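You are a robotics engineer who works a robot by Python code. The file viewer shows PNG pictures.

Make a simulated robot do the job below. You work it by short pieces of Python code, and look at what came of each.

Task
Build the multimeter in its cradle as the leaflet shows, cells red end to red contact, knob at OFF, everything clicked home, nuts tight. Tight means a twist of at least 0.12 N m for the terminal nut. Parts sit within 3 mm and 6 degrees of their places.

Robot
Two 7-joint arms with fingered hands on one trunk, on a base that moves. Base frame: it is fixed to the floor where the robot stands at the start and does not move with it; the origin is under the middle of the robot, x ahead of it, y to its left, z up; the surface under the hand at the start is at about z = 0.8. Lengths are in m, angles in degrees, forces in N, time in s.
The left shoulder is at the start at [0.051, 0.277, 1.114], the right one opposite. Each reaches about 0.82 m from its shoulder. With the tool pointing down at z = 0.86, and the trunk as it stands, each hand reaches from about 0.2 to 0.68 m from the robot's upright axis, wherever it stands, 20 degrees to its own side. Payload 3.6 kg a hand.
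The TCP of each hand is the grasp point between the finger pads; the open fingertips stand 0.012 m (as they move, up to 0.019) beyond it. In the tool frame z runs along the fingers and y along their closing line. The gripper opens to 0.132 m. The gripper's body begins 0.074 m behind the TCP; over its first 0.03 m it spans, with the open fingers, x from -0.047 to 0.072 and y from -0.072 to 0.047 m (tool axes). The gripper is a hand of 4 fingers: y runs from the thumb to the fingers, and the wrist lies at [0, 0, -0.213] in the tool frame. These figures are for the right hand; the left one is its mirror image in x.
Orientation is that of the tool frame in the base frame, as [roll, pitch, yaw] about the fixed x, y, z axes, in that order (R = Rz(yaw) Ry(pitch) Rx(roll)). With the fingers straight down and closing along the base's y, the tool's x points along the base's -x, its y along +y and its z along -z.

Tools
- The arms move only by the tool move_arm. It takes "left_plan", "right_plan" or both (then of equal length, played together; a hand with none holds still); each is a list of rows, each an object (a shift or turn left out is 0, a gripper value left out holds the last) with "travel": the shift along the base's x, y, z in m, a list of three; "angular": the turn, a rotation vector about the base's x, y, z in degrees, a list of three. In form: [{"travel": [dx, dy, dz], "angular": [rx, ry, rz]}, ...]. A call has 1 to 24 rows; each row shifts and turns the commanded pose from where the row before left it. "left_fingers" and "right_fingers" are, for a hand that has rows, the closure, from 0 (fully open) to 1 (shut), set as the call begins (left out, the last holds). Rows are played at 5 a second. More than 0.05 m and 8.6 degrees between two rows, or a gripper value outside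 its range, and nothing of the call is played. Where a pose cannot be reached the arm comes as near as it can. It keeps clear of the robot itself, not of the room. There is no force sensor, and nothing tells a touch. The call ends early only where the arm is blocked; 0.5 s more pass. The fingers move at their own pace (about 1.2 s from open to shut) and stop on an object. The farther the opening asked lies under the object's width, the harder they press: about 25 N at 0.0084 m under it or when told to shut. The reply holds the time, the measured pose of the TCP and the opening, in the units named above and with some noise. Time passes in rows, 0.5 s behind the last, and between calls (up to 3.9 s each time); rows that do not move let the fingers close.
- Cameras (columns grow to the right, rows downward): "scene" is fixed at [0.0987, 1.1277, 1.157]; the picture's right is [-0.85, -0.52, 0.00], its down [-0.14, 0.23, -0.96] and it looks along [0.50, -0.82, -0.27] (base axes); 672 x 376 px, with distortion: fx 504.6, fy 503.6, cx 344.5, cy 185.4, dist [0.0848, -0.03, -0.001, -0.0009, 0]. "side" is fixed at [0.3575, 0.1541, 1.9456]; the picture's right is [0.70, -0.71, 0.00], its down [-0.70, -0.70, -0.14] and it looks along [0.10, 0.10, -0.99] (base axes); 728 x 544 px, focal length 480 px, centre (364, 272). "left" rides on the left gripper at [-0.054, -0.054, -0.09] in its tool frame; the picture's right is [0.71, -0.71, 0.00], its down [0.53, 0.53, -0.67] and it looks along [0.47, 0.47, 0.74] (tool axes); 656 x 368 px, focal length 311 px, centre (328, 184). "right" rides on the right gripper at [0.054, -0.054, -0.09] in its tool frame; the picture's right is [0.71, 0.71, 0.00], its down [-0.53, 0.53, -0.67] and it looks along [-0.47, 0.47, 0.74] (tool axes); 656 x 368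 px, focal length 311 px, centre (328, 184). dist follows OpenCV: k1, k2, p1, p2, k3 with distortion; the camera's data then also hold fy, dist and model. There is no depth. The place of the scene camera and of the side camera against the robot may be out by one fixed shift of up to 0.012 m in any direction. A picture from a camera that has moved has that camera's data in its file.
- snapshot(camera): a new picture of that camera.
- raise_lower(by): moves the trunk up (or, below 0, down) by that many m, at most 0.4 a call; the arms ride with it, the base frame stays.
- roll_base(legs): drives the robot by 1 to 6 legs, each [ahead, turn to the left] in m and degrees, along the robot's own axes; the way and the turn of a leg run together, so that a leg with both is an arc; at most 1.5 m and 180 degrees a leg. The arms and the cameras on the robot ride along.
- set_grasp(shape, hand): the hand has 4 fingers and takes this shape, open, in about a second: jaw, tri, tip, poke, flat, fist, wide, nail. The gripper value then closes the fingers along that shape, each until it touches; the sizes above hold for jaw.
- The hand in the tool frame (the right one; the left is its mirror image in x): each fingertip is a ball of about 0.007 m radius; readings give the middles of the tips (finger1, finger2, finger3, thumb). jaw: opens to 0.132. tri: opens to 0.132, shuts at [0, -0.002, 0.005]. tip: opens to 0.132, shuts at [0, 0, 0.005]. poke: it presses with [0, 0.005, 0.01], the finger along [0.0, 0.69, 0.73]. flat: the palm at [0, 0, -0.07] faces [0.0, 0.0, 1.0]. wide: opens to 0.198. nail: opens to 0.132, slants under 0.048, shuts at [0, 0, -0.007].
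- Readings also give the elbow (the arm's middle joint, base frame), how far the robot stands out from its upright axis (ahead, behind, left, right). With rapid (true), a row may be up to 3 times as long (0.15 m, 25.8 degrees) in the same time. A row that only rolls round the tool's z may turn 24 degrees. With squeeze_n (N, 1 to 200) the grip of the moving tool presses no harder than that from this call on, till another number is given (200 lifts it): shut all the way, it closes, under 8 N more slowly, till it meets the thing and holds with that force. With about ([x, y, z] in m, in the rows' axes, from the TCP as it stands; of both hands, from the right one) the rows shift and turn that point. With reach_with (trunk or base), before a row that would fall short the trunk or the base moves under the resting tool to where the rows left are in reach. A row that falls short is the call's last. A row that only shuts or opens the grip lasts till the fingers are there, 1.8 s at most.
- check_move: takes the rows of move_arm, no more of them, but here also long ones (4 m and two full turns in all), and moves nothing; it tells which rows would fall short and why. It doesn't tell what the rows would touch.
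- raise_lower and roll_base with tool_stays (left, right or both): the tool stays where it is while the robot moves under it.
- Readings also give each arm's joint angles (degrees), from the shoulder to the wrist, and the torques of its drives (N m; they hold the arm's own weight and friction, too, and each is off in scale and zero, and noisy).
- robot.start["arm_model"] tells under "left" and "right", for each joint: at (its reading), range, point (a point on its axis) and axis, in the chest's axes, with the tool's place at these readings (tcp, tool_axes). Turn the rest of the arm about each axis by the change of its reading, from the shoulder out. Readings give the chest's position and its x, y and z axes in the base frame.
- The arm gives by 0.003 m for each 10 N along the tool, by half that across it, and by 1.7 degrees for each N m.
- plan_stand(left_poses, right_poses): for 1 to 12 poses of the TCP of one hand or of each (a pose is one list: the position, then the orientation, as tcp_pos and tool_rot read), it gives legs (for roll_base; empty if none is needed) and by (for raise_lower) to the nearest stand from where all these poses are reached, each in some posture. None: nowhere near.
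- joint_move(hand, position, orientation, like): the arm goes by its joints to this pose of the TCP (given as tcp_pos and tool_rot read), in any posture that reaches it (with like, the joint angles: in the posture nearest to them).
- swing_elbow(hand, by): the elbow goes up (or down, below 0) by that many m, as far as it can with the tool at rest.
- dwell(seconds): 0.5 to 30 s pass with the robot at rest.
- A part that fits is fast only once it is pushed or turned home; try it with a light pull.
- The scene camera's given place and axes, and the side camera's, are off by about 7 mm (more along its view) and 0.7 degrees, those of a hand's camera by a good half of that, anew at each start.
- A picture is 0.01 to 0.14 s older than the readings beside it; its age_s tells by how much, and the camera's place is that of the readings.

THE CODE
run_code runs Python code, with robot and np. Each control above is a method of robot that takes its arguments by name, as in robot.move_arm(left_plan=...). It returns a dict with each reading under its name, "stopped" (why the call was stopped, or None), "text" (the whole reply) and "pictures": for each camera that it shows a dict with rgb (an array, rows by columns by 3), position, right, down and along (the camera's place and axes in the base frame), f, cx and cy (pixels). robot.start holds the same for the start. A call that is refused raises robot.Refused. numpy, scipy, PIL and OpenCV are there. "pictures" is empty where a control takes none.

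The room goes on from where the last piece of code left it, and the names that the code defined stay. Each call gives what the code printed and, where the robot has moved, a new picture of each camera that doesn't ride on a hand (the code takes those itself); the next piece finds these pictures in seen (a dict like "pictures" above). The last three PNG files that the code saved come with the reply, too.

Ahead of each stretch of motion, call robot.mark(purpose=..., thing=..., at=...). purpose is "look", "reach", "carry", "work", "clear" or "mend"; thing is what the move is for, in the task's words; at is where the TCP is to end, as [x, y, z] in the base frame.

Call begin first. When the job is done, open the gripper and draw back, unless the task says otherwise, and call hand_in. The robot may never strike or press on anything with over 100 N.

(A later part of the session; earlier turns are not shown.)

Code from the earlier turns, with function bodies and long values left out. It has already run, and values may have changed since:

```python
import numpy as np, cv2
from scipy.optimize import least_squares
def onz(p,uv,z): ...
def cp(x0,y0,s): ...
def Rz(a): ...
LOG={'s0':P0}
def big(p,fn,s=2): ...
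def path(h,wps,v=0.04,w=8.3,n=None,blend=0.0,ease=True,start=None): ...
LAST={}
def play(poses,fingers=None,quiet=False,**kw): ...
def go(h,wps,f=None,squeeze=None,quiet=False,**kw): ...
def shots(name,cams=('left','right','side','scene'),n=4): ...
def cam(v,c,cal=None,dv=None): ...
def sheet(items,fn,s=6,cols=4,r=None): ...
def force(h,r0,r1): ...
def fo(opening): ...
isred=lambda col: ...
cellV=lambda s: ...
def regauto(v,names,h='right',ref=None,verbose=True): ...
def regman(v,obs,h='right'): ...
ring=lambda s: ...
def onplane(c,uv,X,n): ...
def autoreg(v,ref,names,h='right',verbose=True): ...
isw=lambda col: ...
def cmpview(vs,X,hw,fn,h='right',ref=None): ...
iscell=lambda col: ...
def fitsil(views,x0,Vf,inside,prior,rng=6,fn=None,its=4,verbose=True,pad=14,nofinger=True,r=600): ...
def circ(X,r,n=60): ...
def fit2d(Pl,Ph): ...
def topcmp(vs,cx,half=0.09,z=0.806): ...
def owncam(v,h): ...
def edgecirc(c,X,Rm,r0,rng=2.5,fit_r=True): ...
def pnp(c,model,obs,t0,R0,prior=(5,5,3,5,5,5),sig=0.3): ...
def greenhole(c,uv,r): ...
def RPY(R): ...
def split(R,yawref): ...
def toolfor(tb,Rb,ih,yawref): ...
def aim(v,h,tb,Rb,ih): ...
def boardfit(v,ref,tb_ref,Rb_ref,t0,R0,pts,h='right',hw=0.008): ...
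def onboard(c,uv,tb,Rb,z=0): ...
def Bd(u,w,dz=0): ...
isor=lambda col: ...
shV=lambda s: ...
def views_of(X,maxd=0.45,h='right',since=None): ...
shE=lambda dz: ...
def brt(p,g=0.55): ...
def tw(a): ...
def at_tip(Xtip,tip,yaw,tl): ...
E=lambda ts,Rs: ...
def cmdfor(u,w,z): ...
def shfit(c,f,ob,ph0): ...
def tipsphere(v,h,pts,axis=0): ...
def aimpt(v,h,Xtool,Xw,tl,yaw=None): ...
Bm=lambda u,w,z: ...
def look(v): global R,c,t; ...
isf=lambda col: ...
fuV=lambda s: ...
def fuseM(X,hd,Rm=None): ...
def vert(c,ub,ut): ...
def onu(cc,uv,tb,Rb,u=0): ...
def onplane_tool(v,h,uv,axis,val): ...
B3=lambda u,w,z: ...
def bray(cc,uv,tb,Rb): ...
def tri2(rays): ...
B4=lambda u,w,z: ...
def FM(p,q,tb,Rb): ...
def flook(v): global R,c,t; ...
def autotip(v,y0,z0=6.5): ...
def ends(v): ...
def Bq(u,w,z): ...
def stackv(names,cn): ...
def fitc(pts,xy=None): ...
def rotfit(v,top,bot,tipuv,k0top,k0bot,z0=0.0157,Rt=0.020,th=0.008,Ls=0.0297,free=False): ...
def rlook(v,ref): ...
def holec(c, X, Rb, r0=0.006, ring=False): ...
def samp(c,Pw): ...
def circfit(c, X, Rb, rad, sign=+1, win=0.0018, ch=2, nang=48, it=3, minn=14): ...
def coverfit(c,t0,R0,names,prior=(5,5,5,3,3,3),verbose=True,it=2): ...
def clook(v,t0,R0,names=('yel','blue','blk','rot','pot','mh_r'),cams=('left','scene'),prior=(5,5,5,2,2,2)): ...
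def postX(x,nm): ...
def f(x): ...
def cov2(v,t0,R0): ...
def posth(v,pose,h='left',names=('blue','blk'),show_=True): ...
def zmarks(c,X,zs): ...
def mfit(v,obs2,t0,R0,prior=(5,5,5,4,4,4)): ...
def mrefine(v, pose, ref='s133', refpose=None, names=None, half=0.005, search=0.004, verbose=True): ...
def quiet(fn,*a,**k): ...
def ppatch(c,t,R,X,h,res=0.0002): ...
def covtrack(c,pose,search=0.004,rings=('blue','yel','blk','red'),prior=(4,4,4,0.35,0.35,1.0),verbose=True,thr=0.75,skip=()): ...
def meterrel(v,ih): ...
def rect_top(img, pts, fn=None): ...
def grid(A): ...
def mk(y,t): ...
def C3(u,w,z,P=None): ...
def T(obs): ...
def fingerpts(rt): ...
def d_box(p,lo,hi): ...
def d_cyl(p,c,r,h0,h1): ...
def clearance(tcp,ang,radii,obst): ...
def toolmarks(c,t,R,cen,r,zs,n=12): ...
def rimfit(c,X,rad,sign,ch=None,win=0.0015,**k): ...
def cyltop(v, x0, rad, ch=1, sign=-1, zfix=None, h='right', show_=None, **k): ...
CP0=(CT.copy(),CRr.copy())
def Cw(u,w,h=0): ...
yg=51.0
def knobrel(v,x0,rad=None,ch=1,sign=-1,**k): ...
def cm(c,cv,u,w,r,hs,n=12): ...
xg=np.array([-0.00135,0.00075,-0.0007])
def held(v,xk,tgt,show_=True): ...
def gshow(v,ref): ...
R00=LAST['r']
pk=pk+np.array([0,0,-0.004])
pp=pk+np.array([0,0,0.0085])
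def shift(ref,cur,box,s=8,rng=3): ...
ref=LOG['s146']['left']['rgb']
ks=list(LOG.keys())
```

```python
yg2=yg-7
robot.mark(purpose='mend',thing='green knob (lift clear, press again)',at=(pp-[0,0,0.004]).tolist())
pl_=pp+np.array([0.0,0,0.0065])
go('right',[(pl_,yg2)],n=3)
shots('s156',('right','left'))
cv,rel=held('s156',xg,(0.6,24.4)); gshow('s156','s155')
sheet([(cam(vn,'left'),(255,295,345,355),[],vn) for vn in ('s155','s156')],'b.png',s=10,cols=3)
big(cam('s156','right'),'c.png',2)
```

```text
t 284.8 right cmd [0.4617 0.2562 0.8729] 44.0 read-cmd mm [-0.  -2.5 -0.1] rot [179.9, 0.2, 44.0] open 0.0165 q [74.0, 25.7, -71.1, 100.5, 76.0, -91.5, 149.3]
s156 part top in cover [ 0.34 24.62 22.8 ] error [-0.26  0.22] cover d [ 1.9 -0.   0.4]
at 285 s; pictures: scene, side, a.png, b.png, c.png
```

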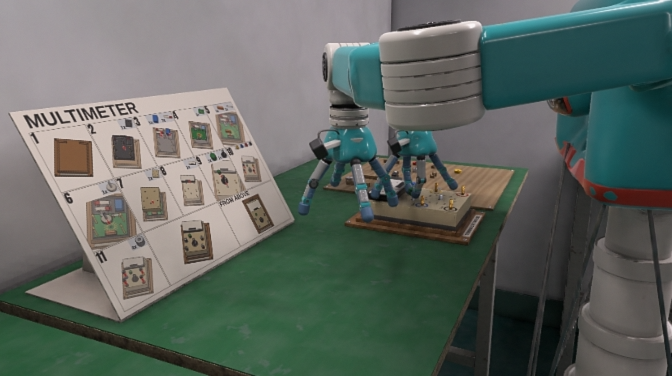

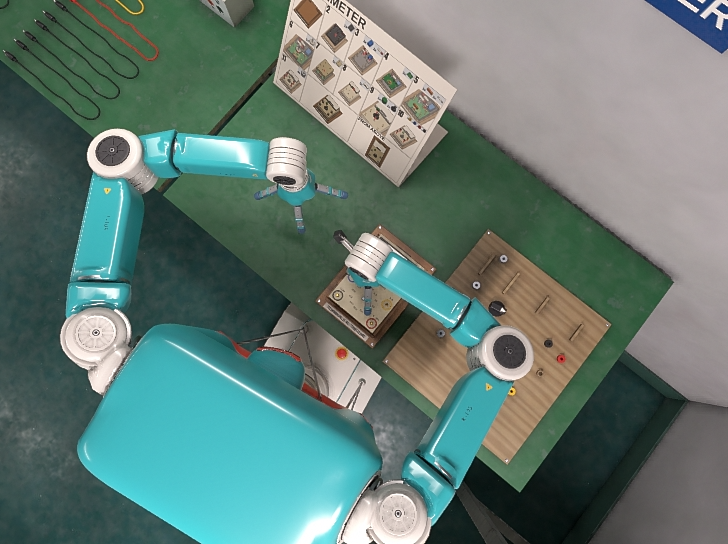

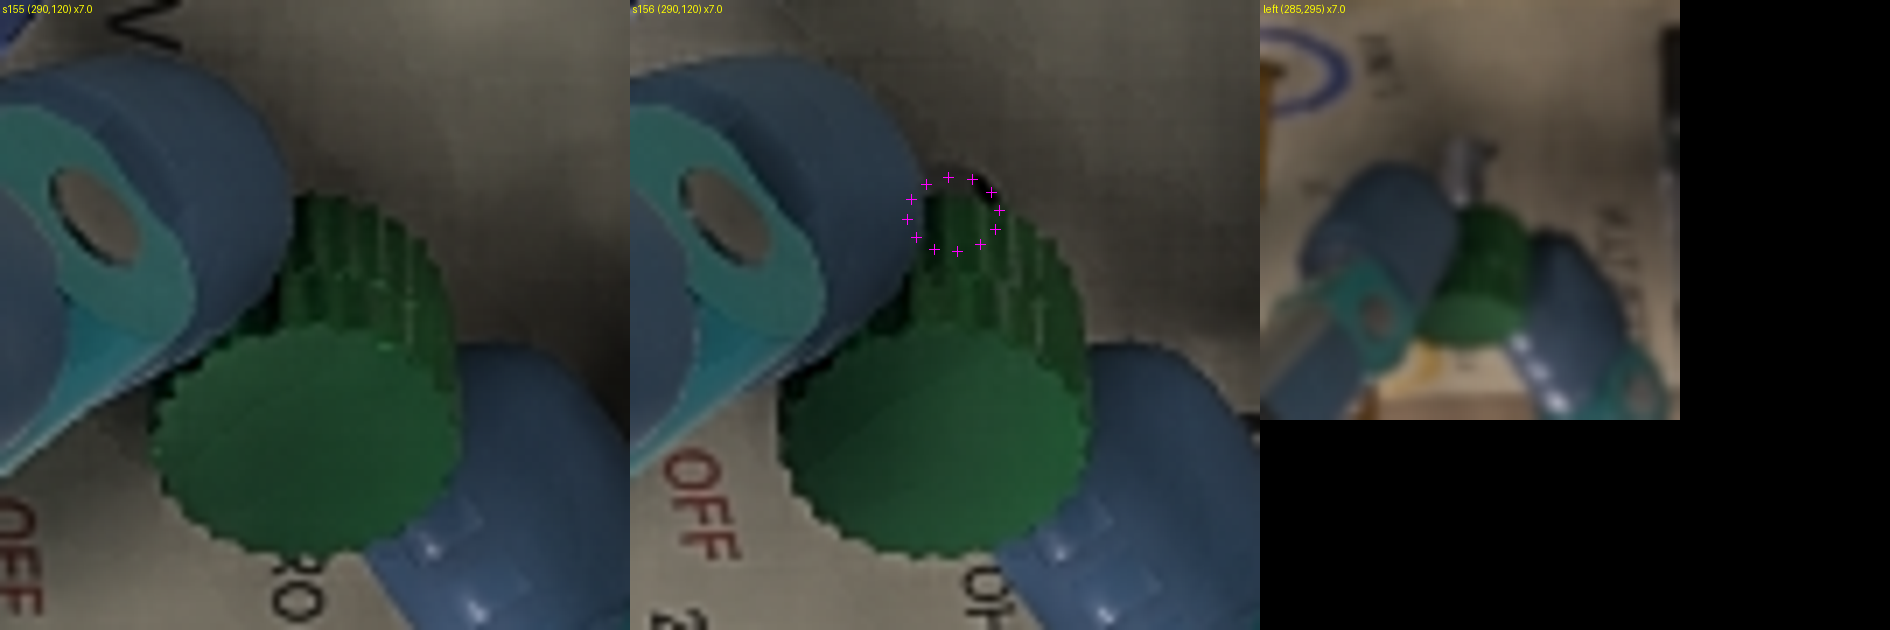

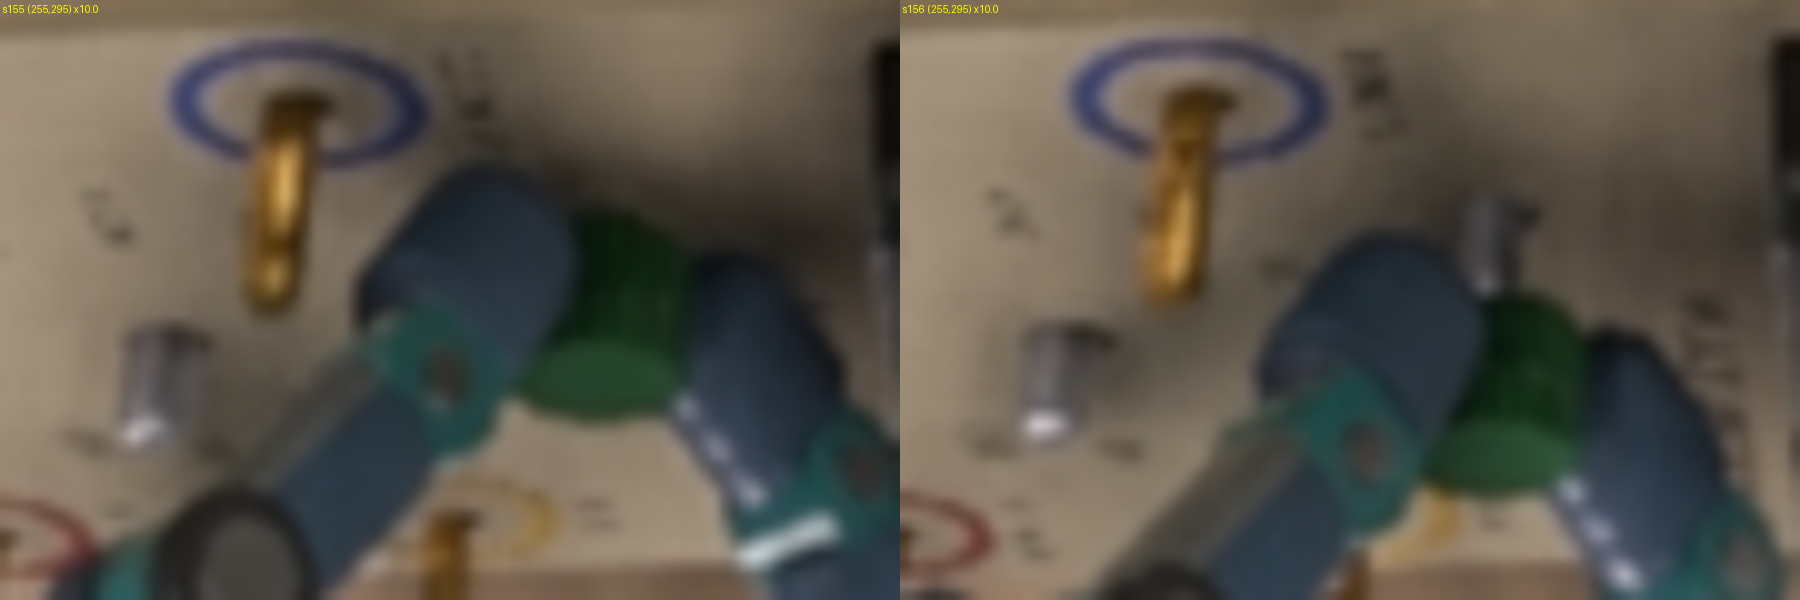

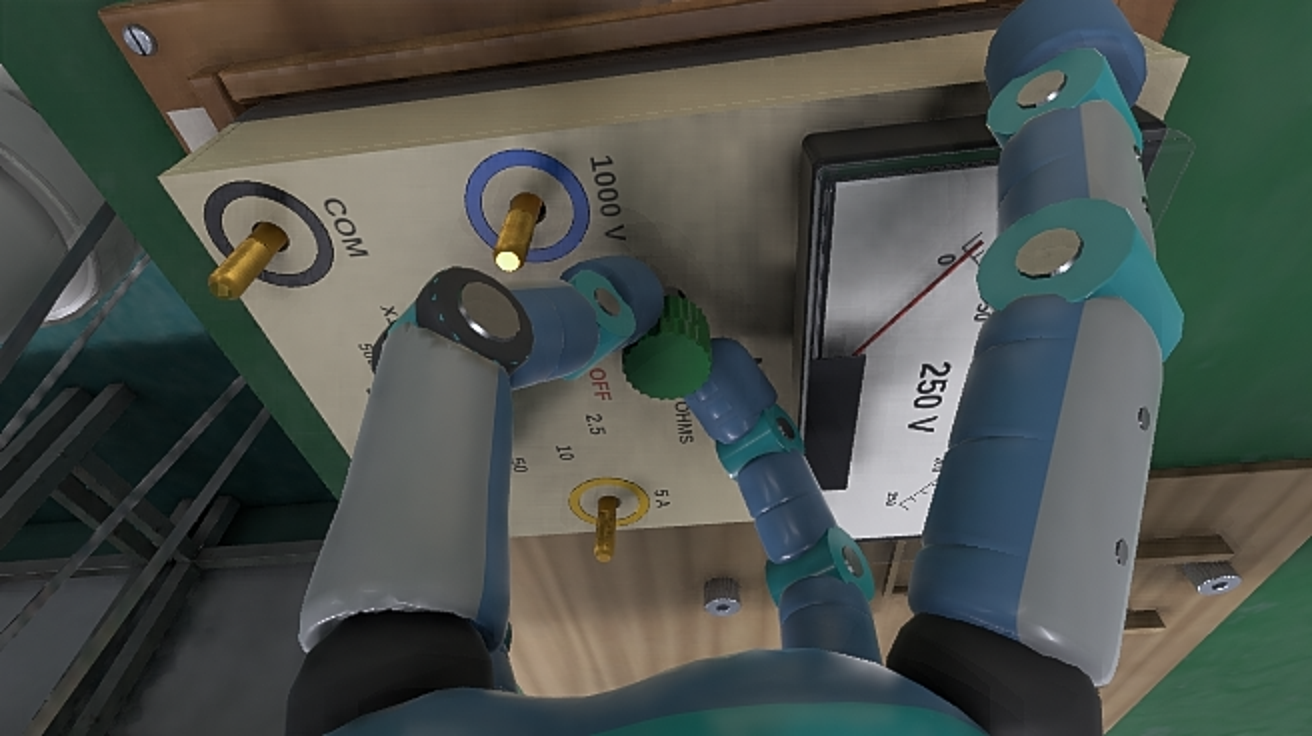

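```python
R00=LAST['r']
robot.mark(purpose='work',thing='green knob (press home)',at=(pl_-[0,0,0.012]).tolist())
pk=pl_+np.array([0,0,-0.0072])
go('right',[(pk,yg2)],n=4)
shots('s157',('right','left'))
cv,rel=held('s157',xg,(0.3,24.4)); gshow('s157','s156')
print('F',force('right',R00,LAST['r'])[:2])
def lsh(vn,ref='s156'):
    r_=LOG[ref]['left']['rgb']; cur=LOG[vn]['left']['rgb']
    print(vn,'ring',shift(r_,cur,(272,296,298,304)),'posttip',shift(r_,cur,(276,319,288,329)),'rotor tip',shift(r_,cur,(264,333,275,342)),'cr_fl',shift(r_,cur,(420,233,433,246)),'meter',shift(r_,cur,(395,292,410,315)))
lsh('s157')
```

```text
t 285.9 right cmd [0.4617 0.2562 0.8657] 44.0 read-cmd mm [-0.8 -1.8 -0.5] rot [179.8, 0.3, 44.1] open 0.0165 q [73.3, 25.5, -71.6, 100.1, 75.3, -90.9, 148.9]
s157 part top in cover [ 0.89 24.27 15.32] error [ 0.59 -0.13] cover d [0.8 0.1 0.2]
F (np.float64(0.7), array([0.5, 0.4, 0.3]))
s157 ring (array([0.  , 0.38]), 0.97) posttip (array([ 0.25, -3.  ]), 0.79) rotor tip (array([0.  , 0.38]), 0.92) cr_fl (array([0.12, 0.25]), 0.96) meter (array([0.  , 0.62]), 0.99)
at 286 s; pictures: scene, side, a.png
```

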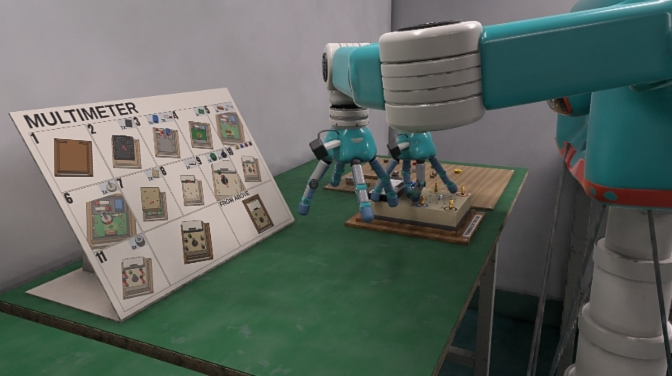

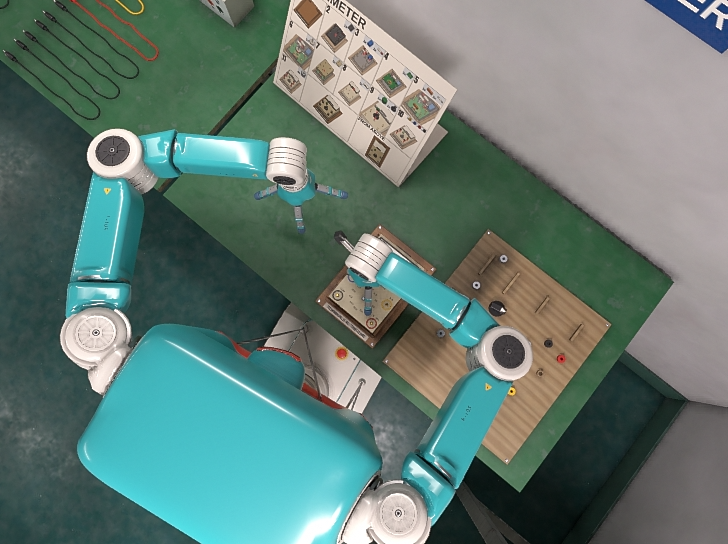

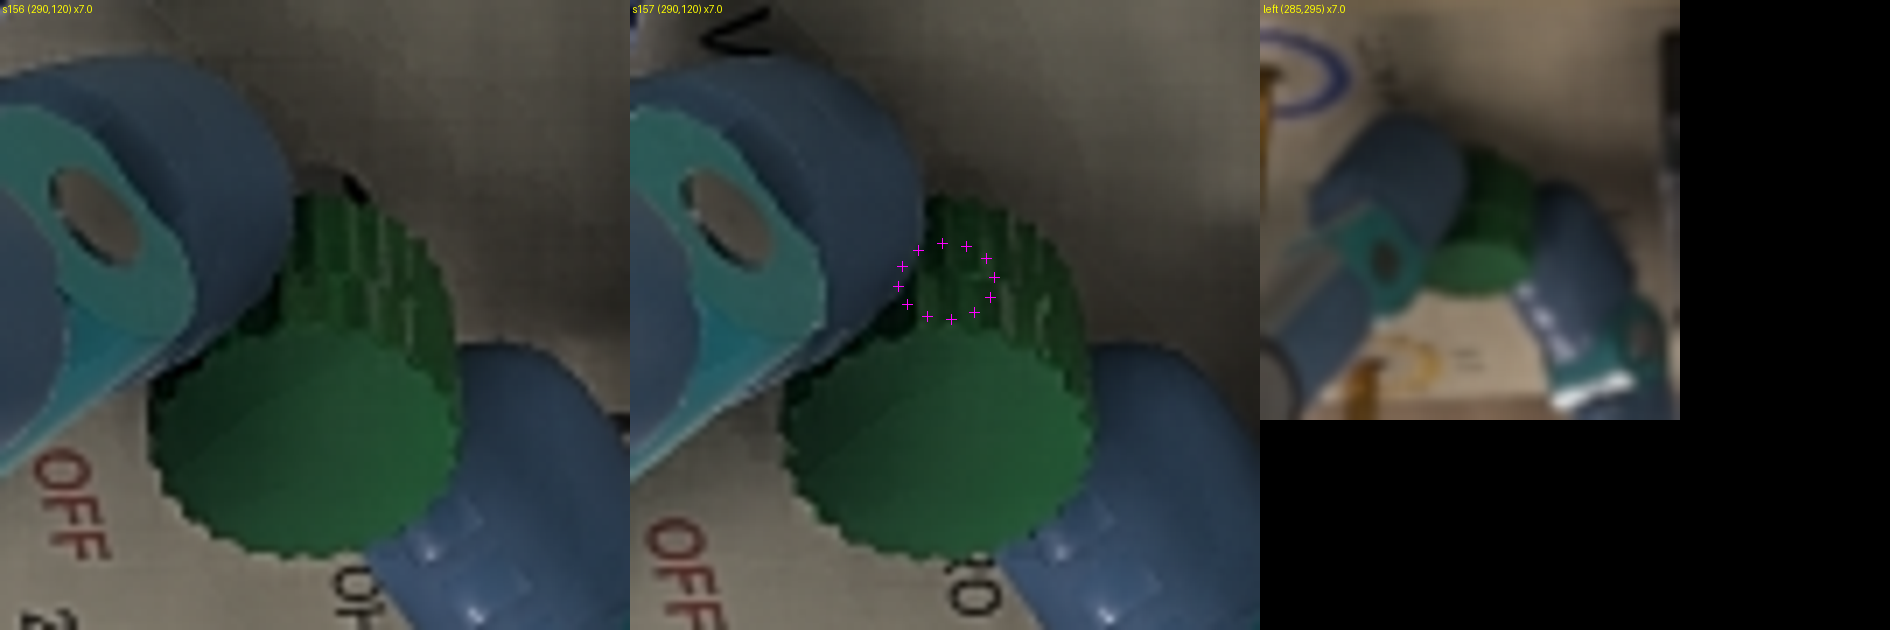

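```python
pk=pk+np.array([0,0,-0.0032])
go('right',[(pk,yg2)],n=2)
shots('s158',('right','left'))
cv,rel=held('s158',xg,(0.3,24.4)); print('F',force('right',R00,LAST['r'])[:2]); lsh('s158')
pk=pk+np.array([0,0,-0.005])
go('right',[(pk,yg2)],n=3)
shots('s159',('right','left'))
cv,rel=held('s159',xg,(0.3,24.4)); print('F',force('right',R00,LAST['r'])[:2]); lsh('s159')
sheet([(cam(vn,'right'),(290,120,380,210),[],vn) for vn in ('s157','s158','s159')],'a.png',s=7,cols=3)
sheet([(cam(vn,'left'),(255,295,345,355),[],vn) for vn in ('s157','s158','s159')],'b.png',s=7,cols=3)
```

```text
t 286.4 right cmd [0.4617 0.2562 0.8625] 44.0 read-cmd mm [-0.5 -1.2  0.9] rot [179.9, 0.2, 44.1] open 0.0162 q [73.1, 25.5, -71.7, 100.1, 75.0, -90.7, 148.9]
s158 part top in cover [ 0.63 24.15 13.68] error [ 0.33 -0.25] cover d [1.6 1.2 0.5]
F (np.float64(5.1), array([0.8, 1.6, 3.9]))
s158 ring (array([0.38, 0.5 ]), 0.97) posttip (array([-0.5,  1.5]), 0.73) rotor tip (array([0.5 , 0.25]), 0.91) cr_fl (array([0.12, 0.62]), 0.96) meter (array([0.25, 0.75]), 0.99)
t 287.3 right cmd [0.4617 0.2562 0.8575] 44.0 read-cmd mm [-0.5 -0.8  5.5] rot [179.8, 0.0, 44.1] open 0.0167 q [73.1, 25.4, -71.8, 99.8, 74.8, -90.6, 148.7]
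s159 part top in cover [ 0.55 24.44 13.33] error [0.25 0.04] cover d [2.1 0.2 0. ]
F (np.float64(13.9), array([-0.3, -1.8, 15. ]))
s159 ring (array([ 1.12, -0.12]), 0.98) posttip (array([0.75, 0.38]), 0.66) rotor tip (array([ 1.38, -0.12]), 0.89) cr_fl (array([ 1.12, -0.12]), 0.98) meter (array([ 1.25, -0.25]), 0.99)
at 287 s; pictures: scene, side, a.png, b.png
```

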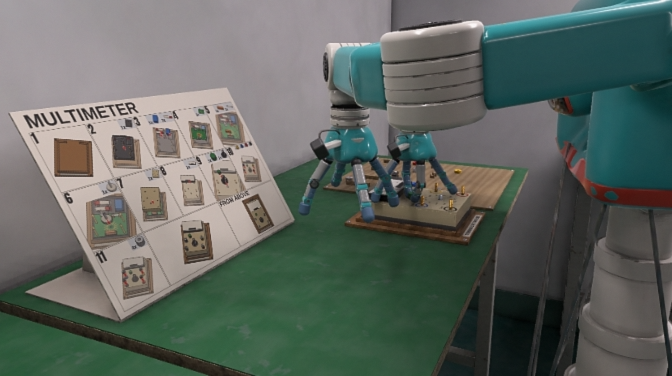

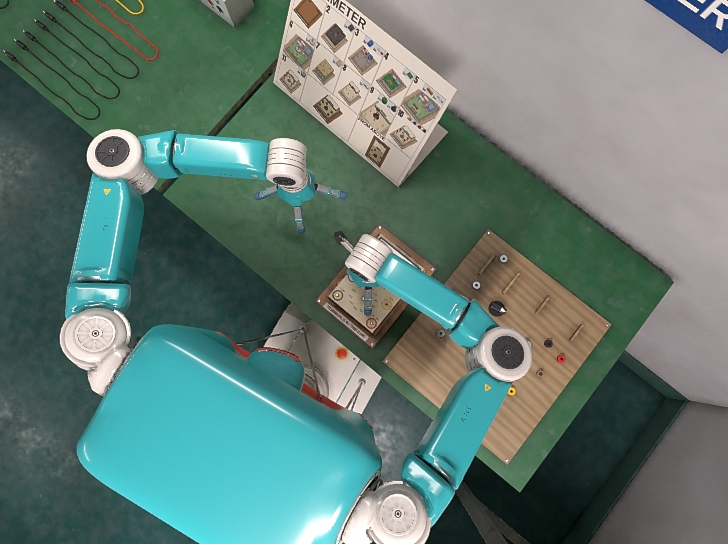

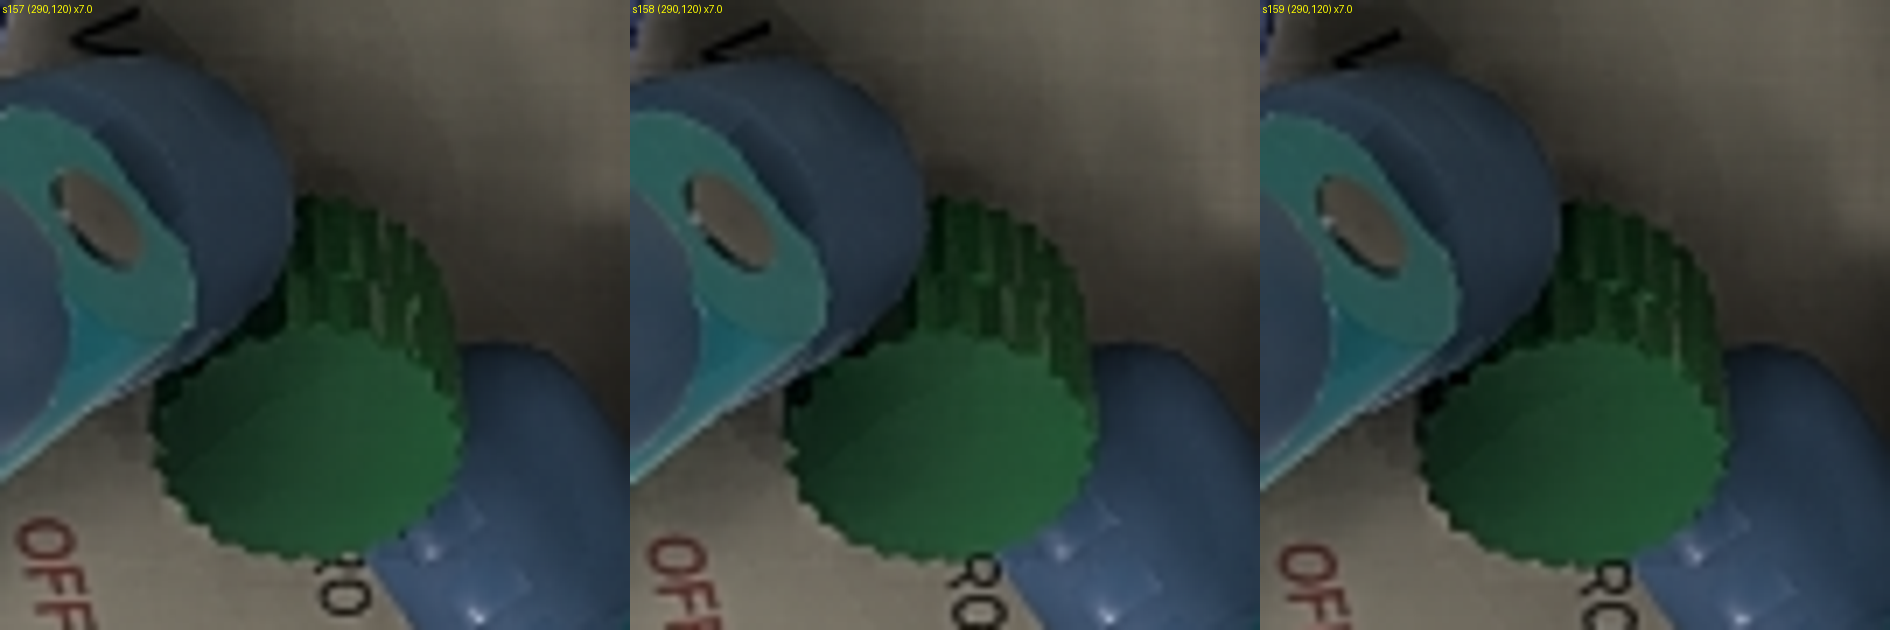

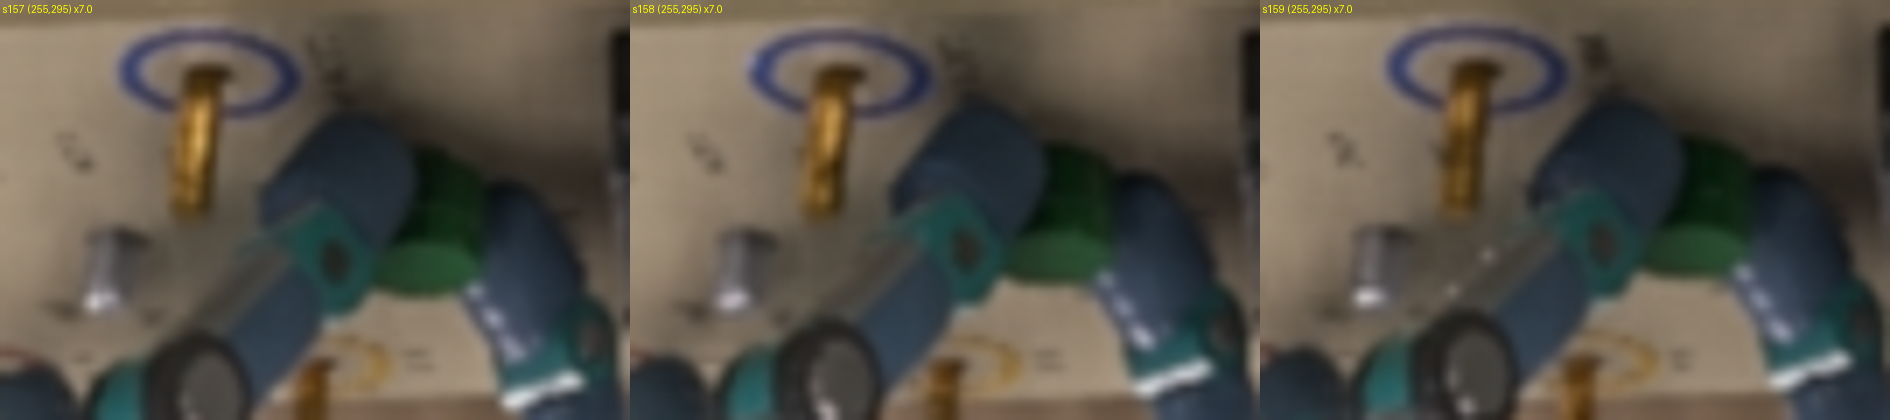

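```python
pu=pk+np.array([0,0,0.0062])
robot.mark(purpose='clear',thing='green knob',at=(pu+[0,0,0.04]).tolist())
go('right',[(pu,yg2)],n=2,quiet=True)
ps=path('right',[(pu+[0,0,0.0005],yg2)],n=2)
ps+=path('right',[(pu+[0,0,0.022],yg2)],n=3,start=ps[-1])
play({'right':ps},{'right':fo(0.023)})
shots('s160')
big(cam('s160','right'),'a.png',2)
sheet([(cam('s160','left'),(240,260,400,368),[],'left')],'b.png',s=7,cols=1)
c=cam('s146','right'); q=cp(115,80,8)
kn={'tip':(997-800,765),'b1':(953-800,590),'b2':(1139-800,664)}
c7=cam('s147','right')
sheet([(c7,(75,115,175,235),[],'s147')],'c.png',s=8,cols=1)
```

```text
t 289.9 right cmd [0.4617 0.2562 0.8857] 44.0 read-cmd mm [ 0.2 -2.6 -2.3] rot [180.0, 0.2, 44.0] open 0.0224 q [74.6, 26.1, -69.9, 101.1, 77.0, -92.7, 149.4]
at 290 s; pictures: scene, side, a.png, b.png, c.png
```

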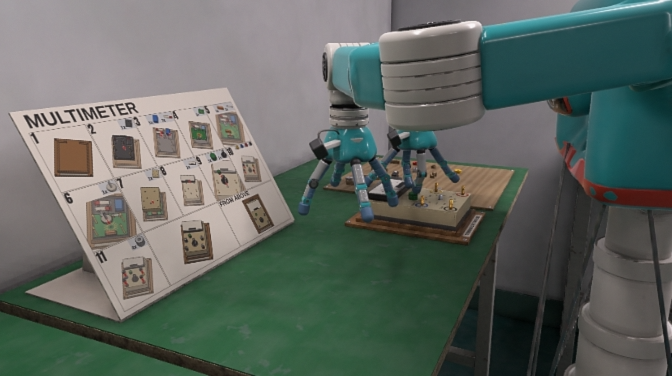

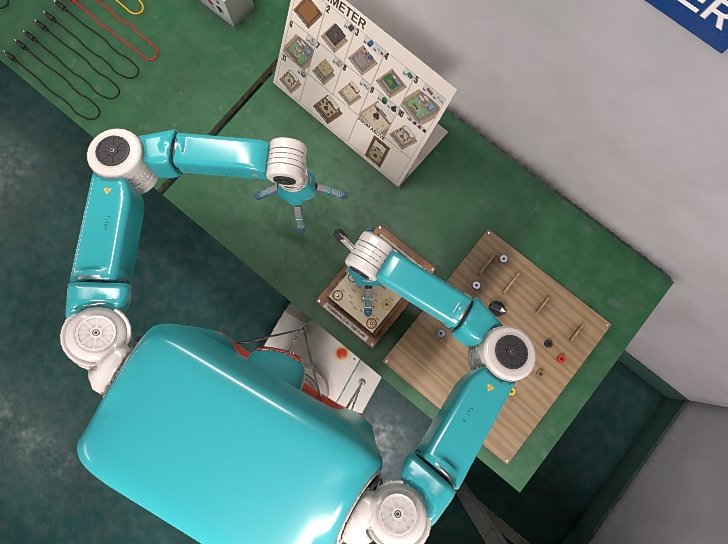

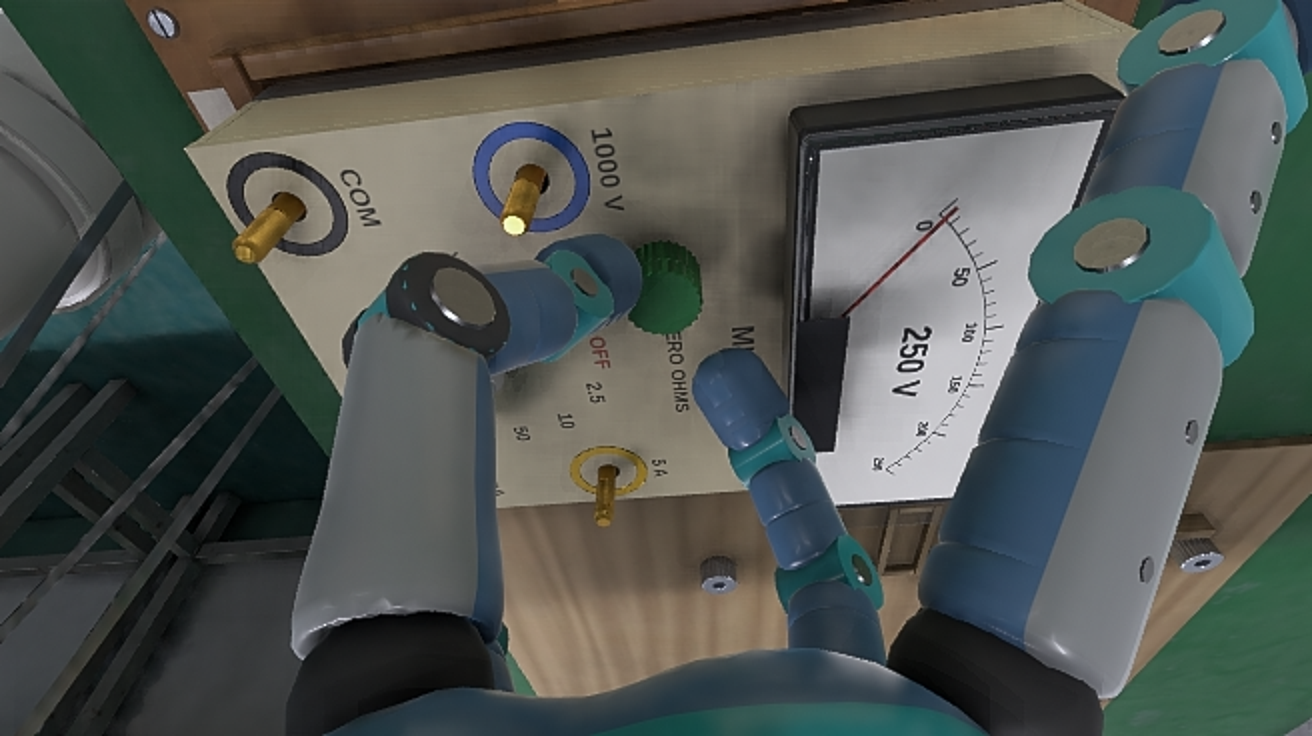

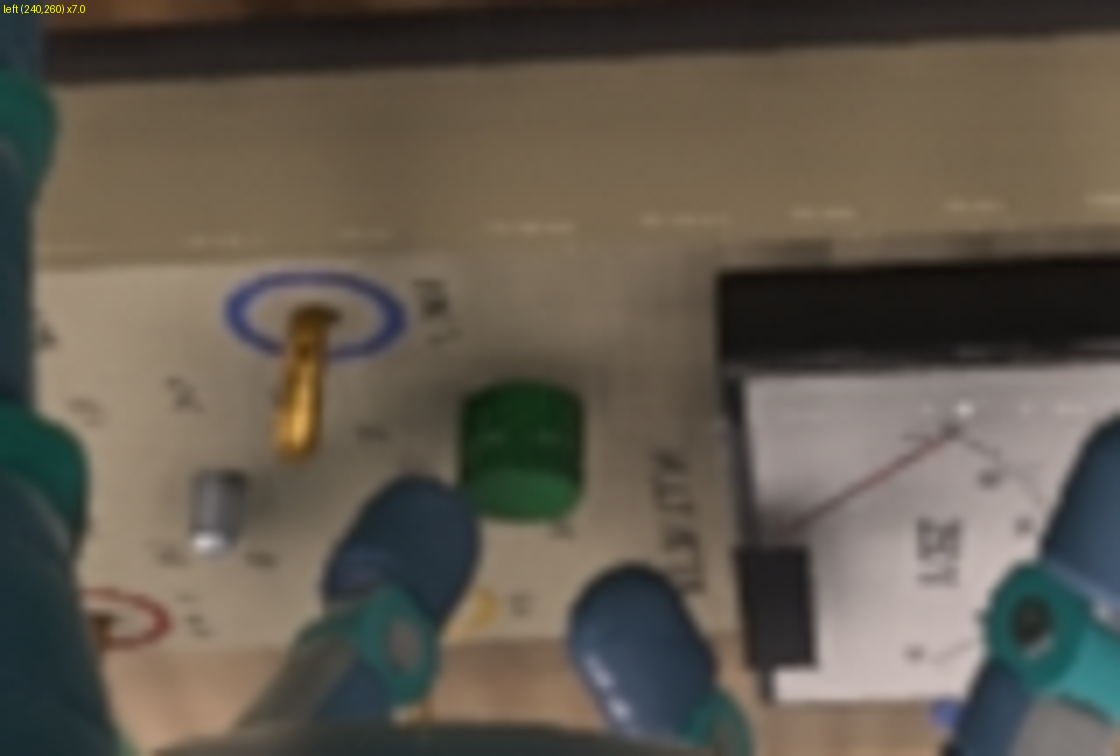

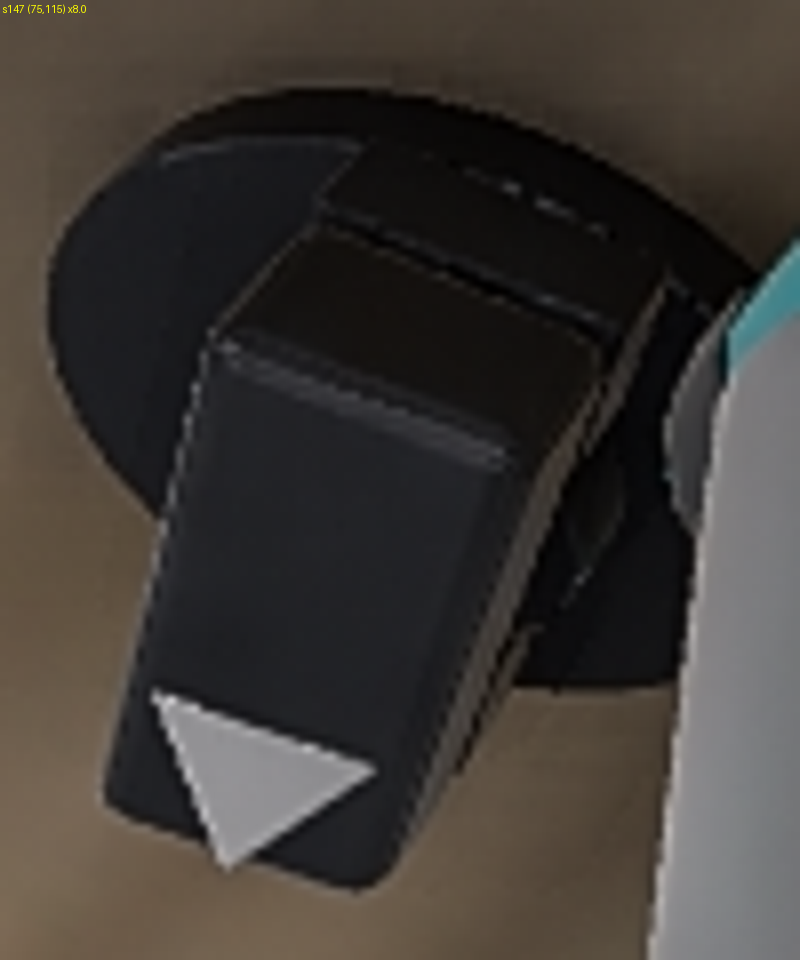

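```python
c=cam('s160','right'); cv=covtrack(c,CP0); cl_=cam('s160','left'); cvl=covtrack(cl_,CP0,prior=(3,3,3,0.5,0.5,0.5),thr=0.6)
sheet([(c,(305,110,365,175),cm(c,cv,0.5,24.3,9,(0,13)),'r'),(cl_,(295,305,335,345),cm(cl_,cvl,0.5,24.3,9,(0,13)),'l')],'a.png',s=12,cols=2)
q6=cp(115,80,8); q7=cp(75,115,8)
AR={}
for k,(a,b) in {'tip':((197,765),(226,872)),'b1':((153,590),(151,690)),'b2':((339,664),(378,768))}.items():
    AR[k],e=T([('s146','right',q6(*a)),('s147','right',q7(*b)),]+([('s49','right',cp(309,171,4)(*{'tip':(86,186),'b1':(176,201),'b2':(138,236)}[k]))])); print(k,np.round(AR[k],4),e)
c6=cam('s146','right'); c7=cam('s147','right')
# skirt: top-edge points (far/left silhouette) and bottom-edge points (near silhouette)
top6=[(55,300),(70,380),(110,445),(150,487),(165,130),(250,115),(320,117)]; bot6=[(200,97),(290,78),(400,85),(520,135),(620,220),(690,315)]
top7=[(48,320),(62,400),(110,480),(158,520),(165,160),(250,138),(350,145),(530,685),(600,690),(670,684)]; bot7=[(200,112),(300,88),(420,97),(560,145),(680,220),(755,285)]
def f(x):
    out=[]
    for c,q,tp,bt in ((c6,q6,top6,bot6),(c7,q7,top7,bot7)):
        for pts,z in ((tp,x[3]),(bt,0.8038)):
            for p_ in pts: out.append((np.linalg.norm(onz(c,q(*p_),z)[:2]-x[:2])-x[2])*1000)
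    return out
r_=least_squares(f,[0.625,-0.011,0.018,0.808],x_scale=1e-3); print(r_.x,np.round(r_.fun,1))
KC=np.array([r_.x[0],r_.x[1],0.8038]); dd=AR['tip']-(AR['b1']+AR['b2'])/2; KH=np.degrees(np.arctan2(dd[1],dd[0])); print('heading',KH)
for k in AR: print(k,np.round(Rz(KH).T@(AR[k]-KC)*1000,1))
for nm,(c,uv,z) in {'rear top':(c6,q6(360,310),0.8245),'rear top7':(c7,q7(360,405),0.8245),'left top':(c6,q6(165,470),0.8235),'left top7':(c7,q7(160,540),0.8235),'right top':(c6,q6(440,520),0.8235),'right top7':(c7,q7(470,640),0.8235),'front':(c6,q6(260,778),0.8235),'front7':(c7,q7(300,880),0.8235)}.items():
    print(nm,np.round(Rz(KH).T@(onz(c,uv,z)-KC)*1000,1))
```

```text
cover feats ['MU', 'RO', 'OH', 'MS', '5A', '0V', 'OFF', '2.5', '10', '50', 'COM', 'blue', 'yel', 'blk'] rms 0.19 d [ 1.98  0.4  -0.18] [0.06 0.02 5.69]
cover feats ['0V', 'x100', '50'] rms 0.24 d [1.97 0.06 0.35] [-0.26 -0.31  5.73]
tip [ 0.6309 -0.0301  0.8254] [0.09, 0.18, 0.09]
b1 [ 0.6224 -0.0194  0.8256] [0.08, 0.08, 0.07]
b2 [ 0.632  -0.0163  0.8254] [0.04, 0.18, 0.22]
[ 0.6254 -0.0127  0.0188  0.8085] [-0.2 -0.  -0.3 -0.6  0.2  0.2  0.3  0.1  0.2  0.6  0.5 -0.  -0.  -0.2  0.2  0.5  0.  -0.2  0.1 -0.1 -0.1  0.2  0.5 -0.1 -0.1 -0.1 -0.4 -0.6 -0.4]
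heading -73.07497590464035
tip [18.3  0.2 21.6]
b1 [ 5.5 -4.8 21.8]
b2 [ 5.3  5.3 21.6]
rear top [-18.9  -0.   20.7]
rear top7 [-18.1  -0.   20.7]
left top [-1.5 -6.6 19.7]
left top7 [-3.  -6.5 19.7]
right top [-6.6  7.1 19.7]
right top7 [-4.1  7.  19.7]
front [19.4  3.3 19.7]
front7 [19.9  3.3 19.7]
at 290 s; pictures: a.png
```

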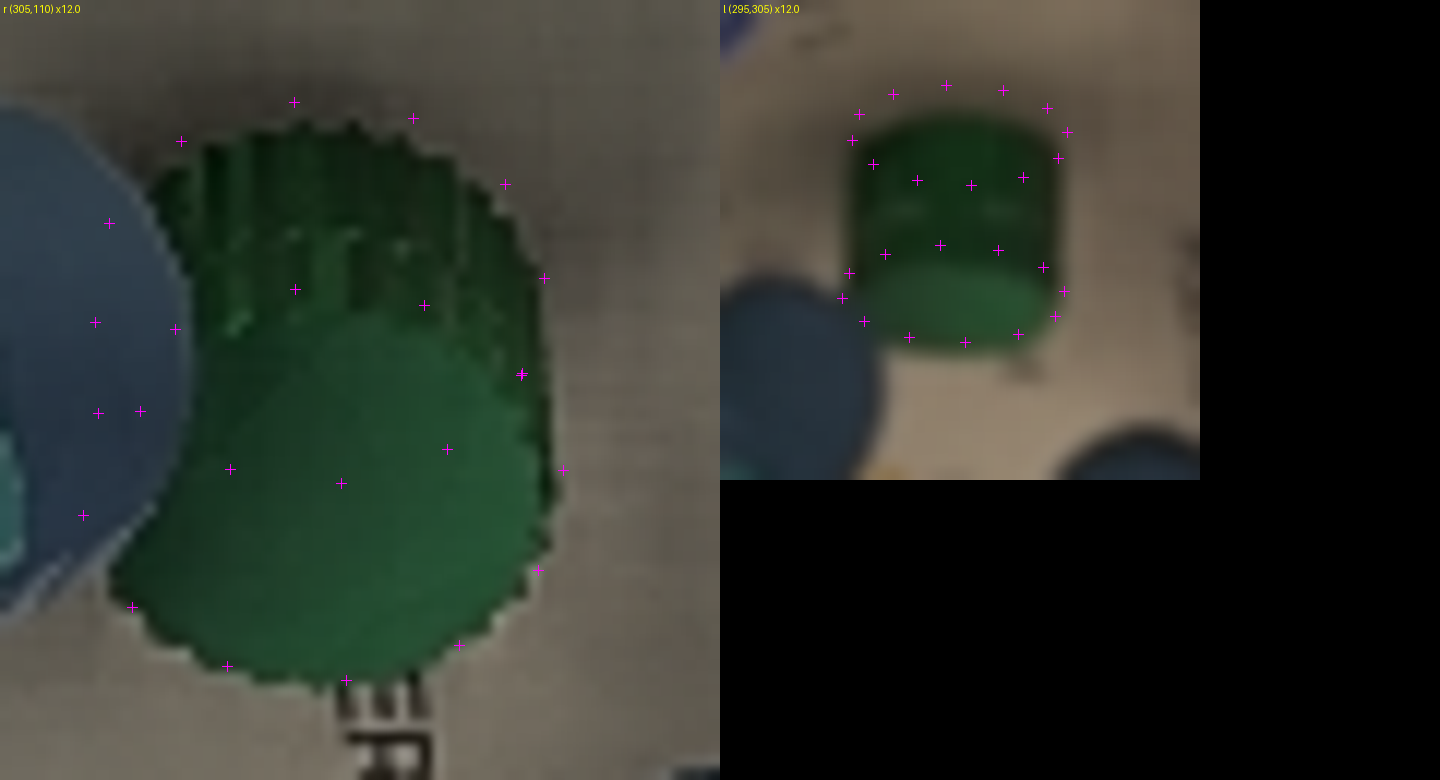

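```python
c3=cam('s133','left'); cv3=covtrack(c3,CP0)
c1=cam('s131','left'); cv1=covtrack(c1,CP0)
sheet([(c3,(275,162,310,200),[],'s133 pot'),(c1,(275,195,310,233),[],'s131 pot'),(c3,(380,190,420,228),[],'s133 rot'),(c1,(392,222,432,260),[],'s131 rot')],'a.png',s=12,cols=4)
c7=cam('s147','right')
sheet([(dict(c7,rgb=np.clip(c7['rgb'].astype(float)*2.2,0,255).astype(np.uint8)),(305,135,365,200),[],'s147'),(dict(c,rgb=np.clip(c['rgb'].astype(float)*2.2,0,255).astype(np.uint8)),(305,110,365,175),[],'s160')],'b.png',s=14,cols=2)
```

```text
cover feats ['MU', 'LTI', 'ME', 'ER', 'ZE', 'RO', 'OH', 'MS', '5A', '0V', 'OFF', 'x1', '2.5', 'x10', '10', 'x100', '50', 'x1k', '250', '500m', '5m', '50m', 'COM', 'blue', 'yel', 'blk'] rms 0.14 d [ 1.8   0.12 -0.35] [0.08 0.05 5.7 ]
cover feats ['MU', 'LTI', 'ME', 'ER', 'RO', 'OH', 'MS', '5A', 'OFF', 'x1', '2.5', 'x10', '10', 'x100', '50', 'x1k', '250', '500m', '5m', 'COM', 'blue', 'yel', 'blk'] rms 0.22 d [ 2.38 -0.28 -0.59] [ 0.   -0.04  5.78]
at 290 s; pictures: a.png, b.png
```

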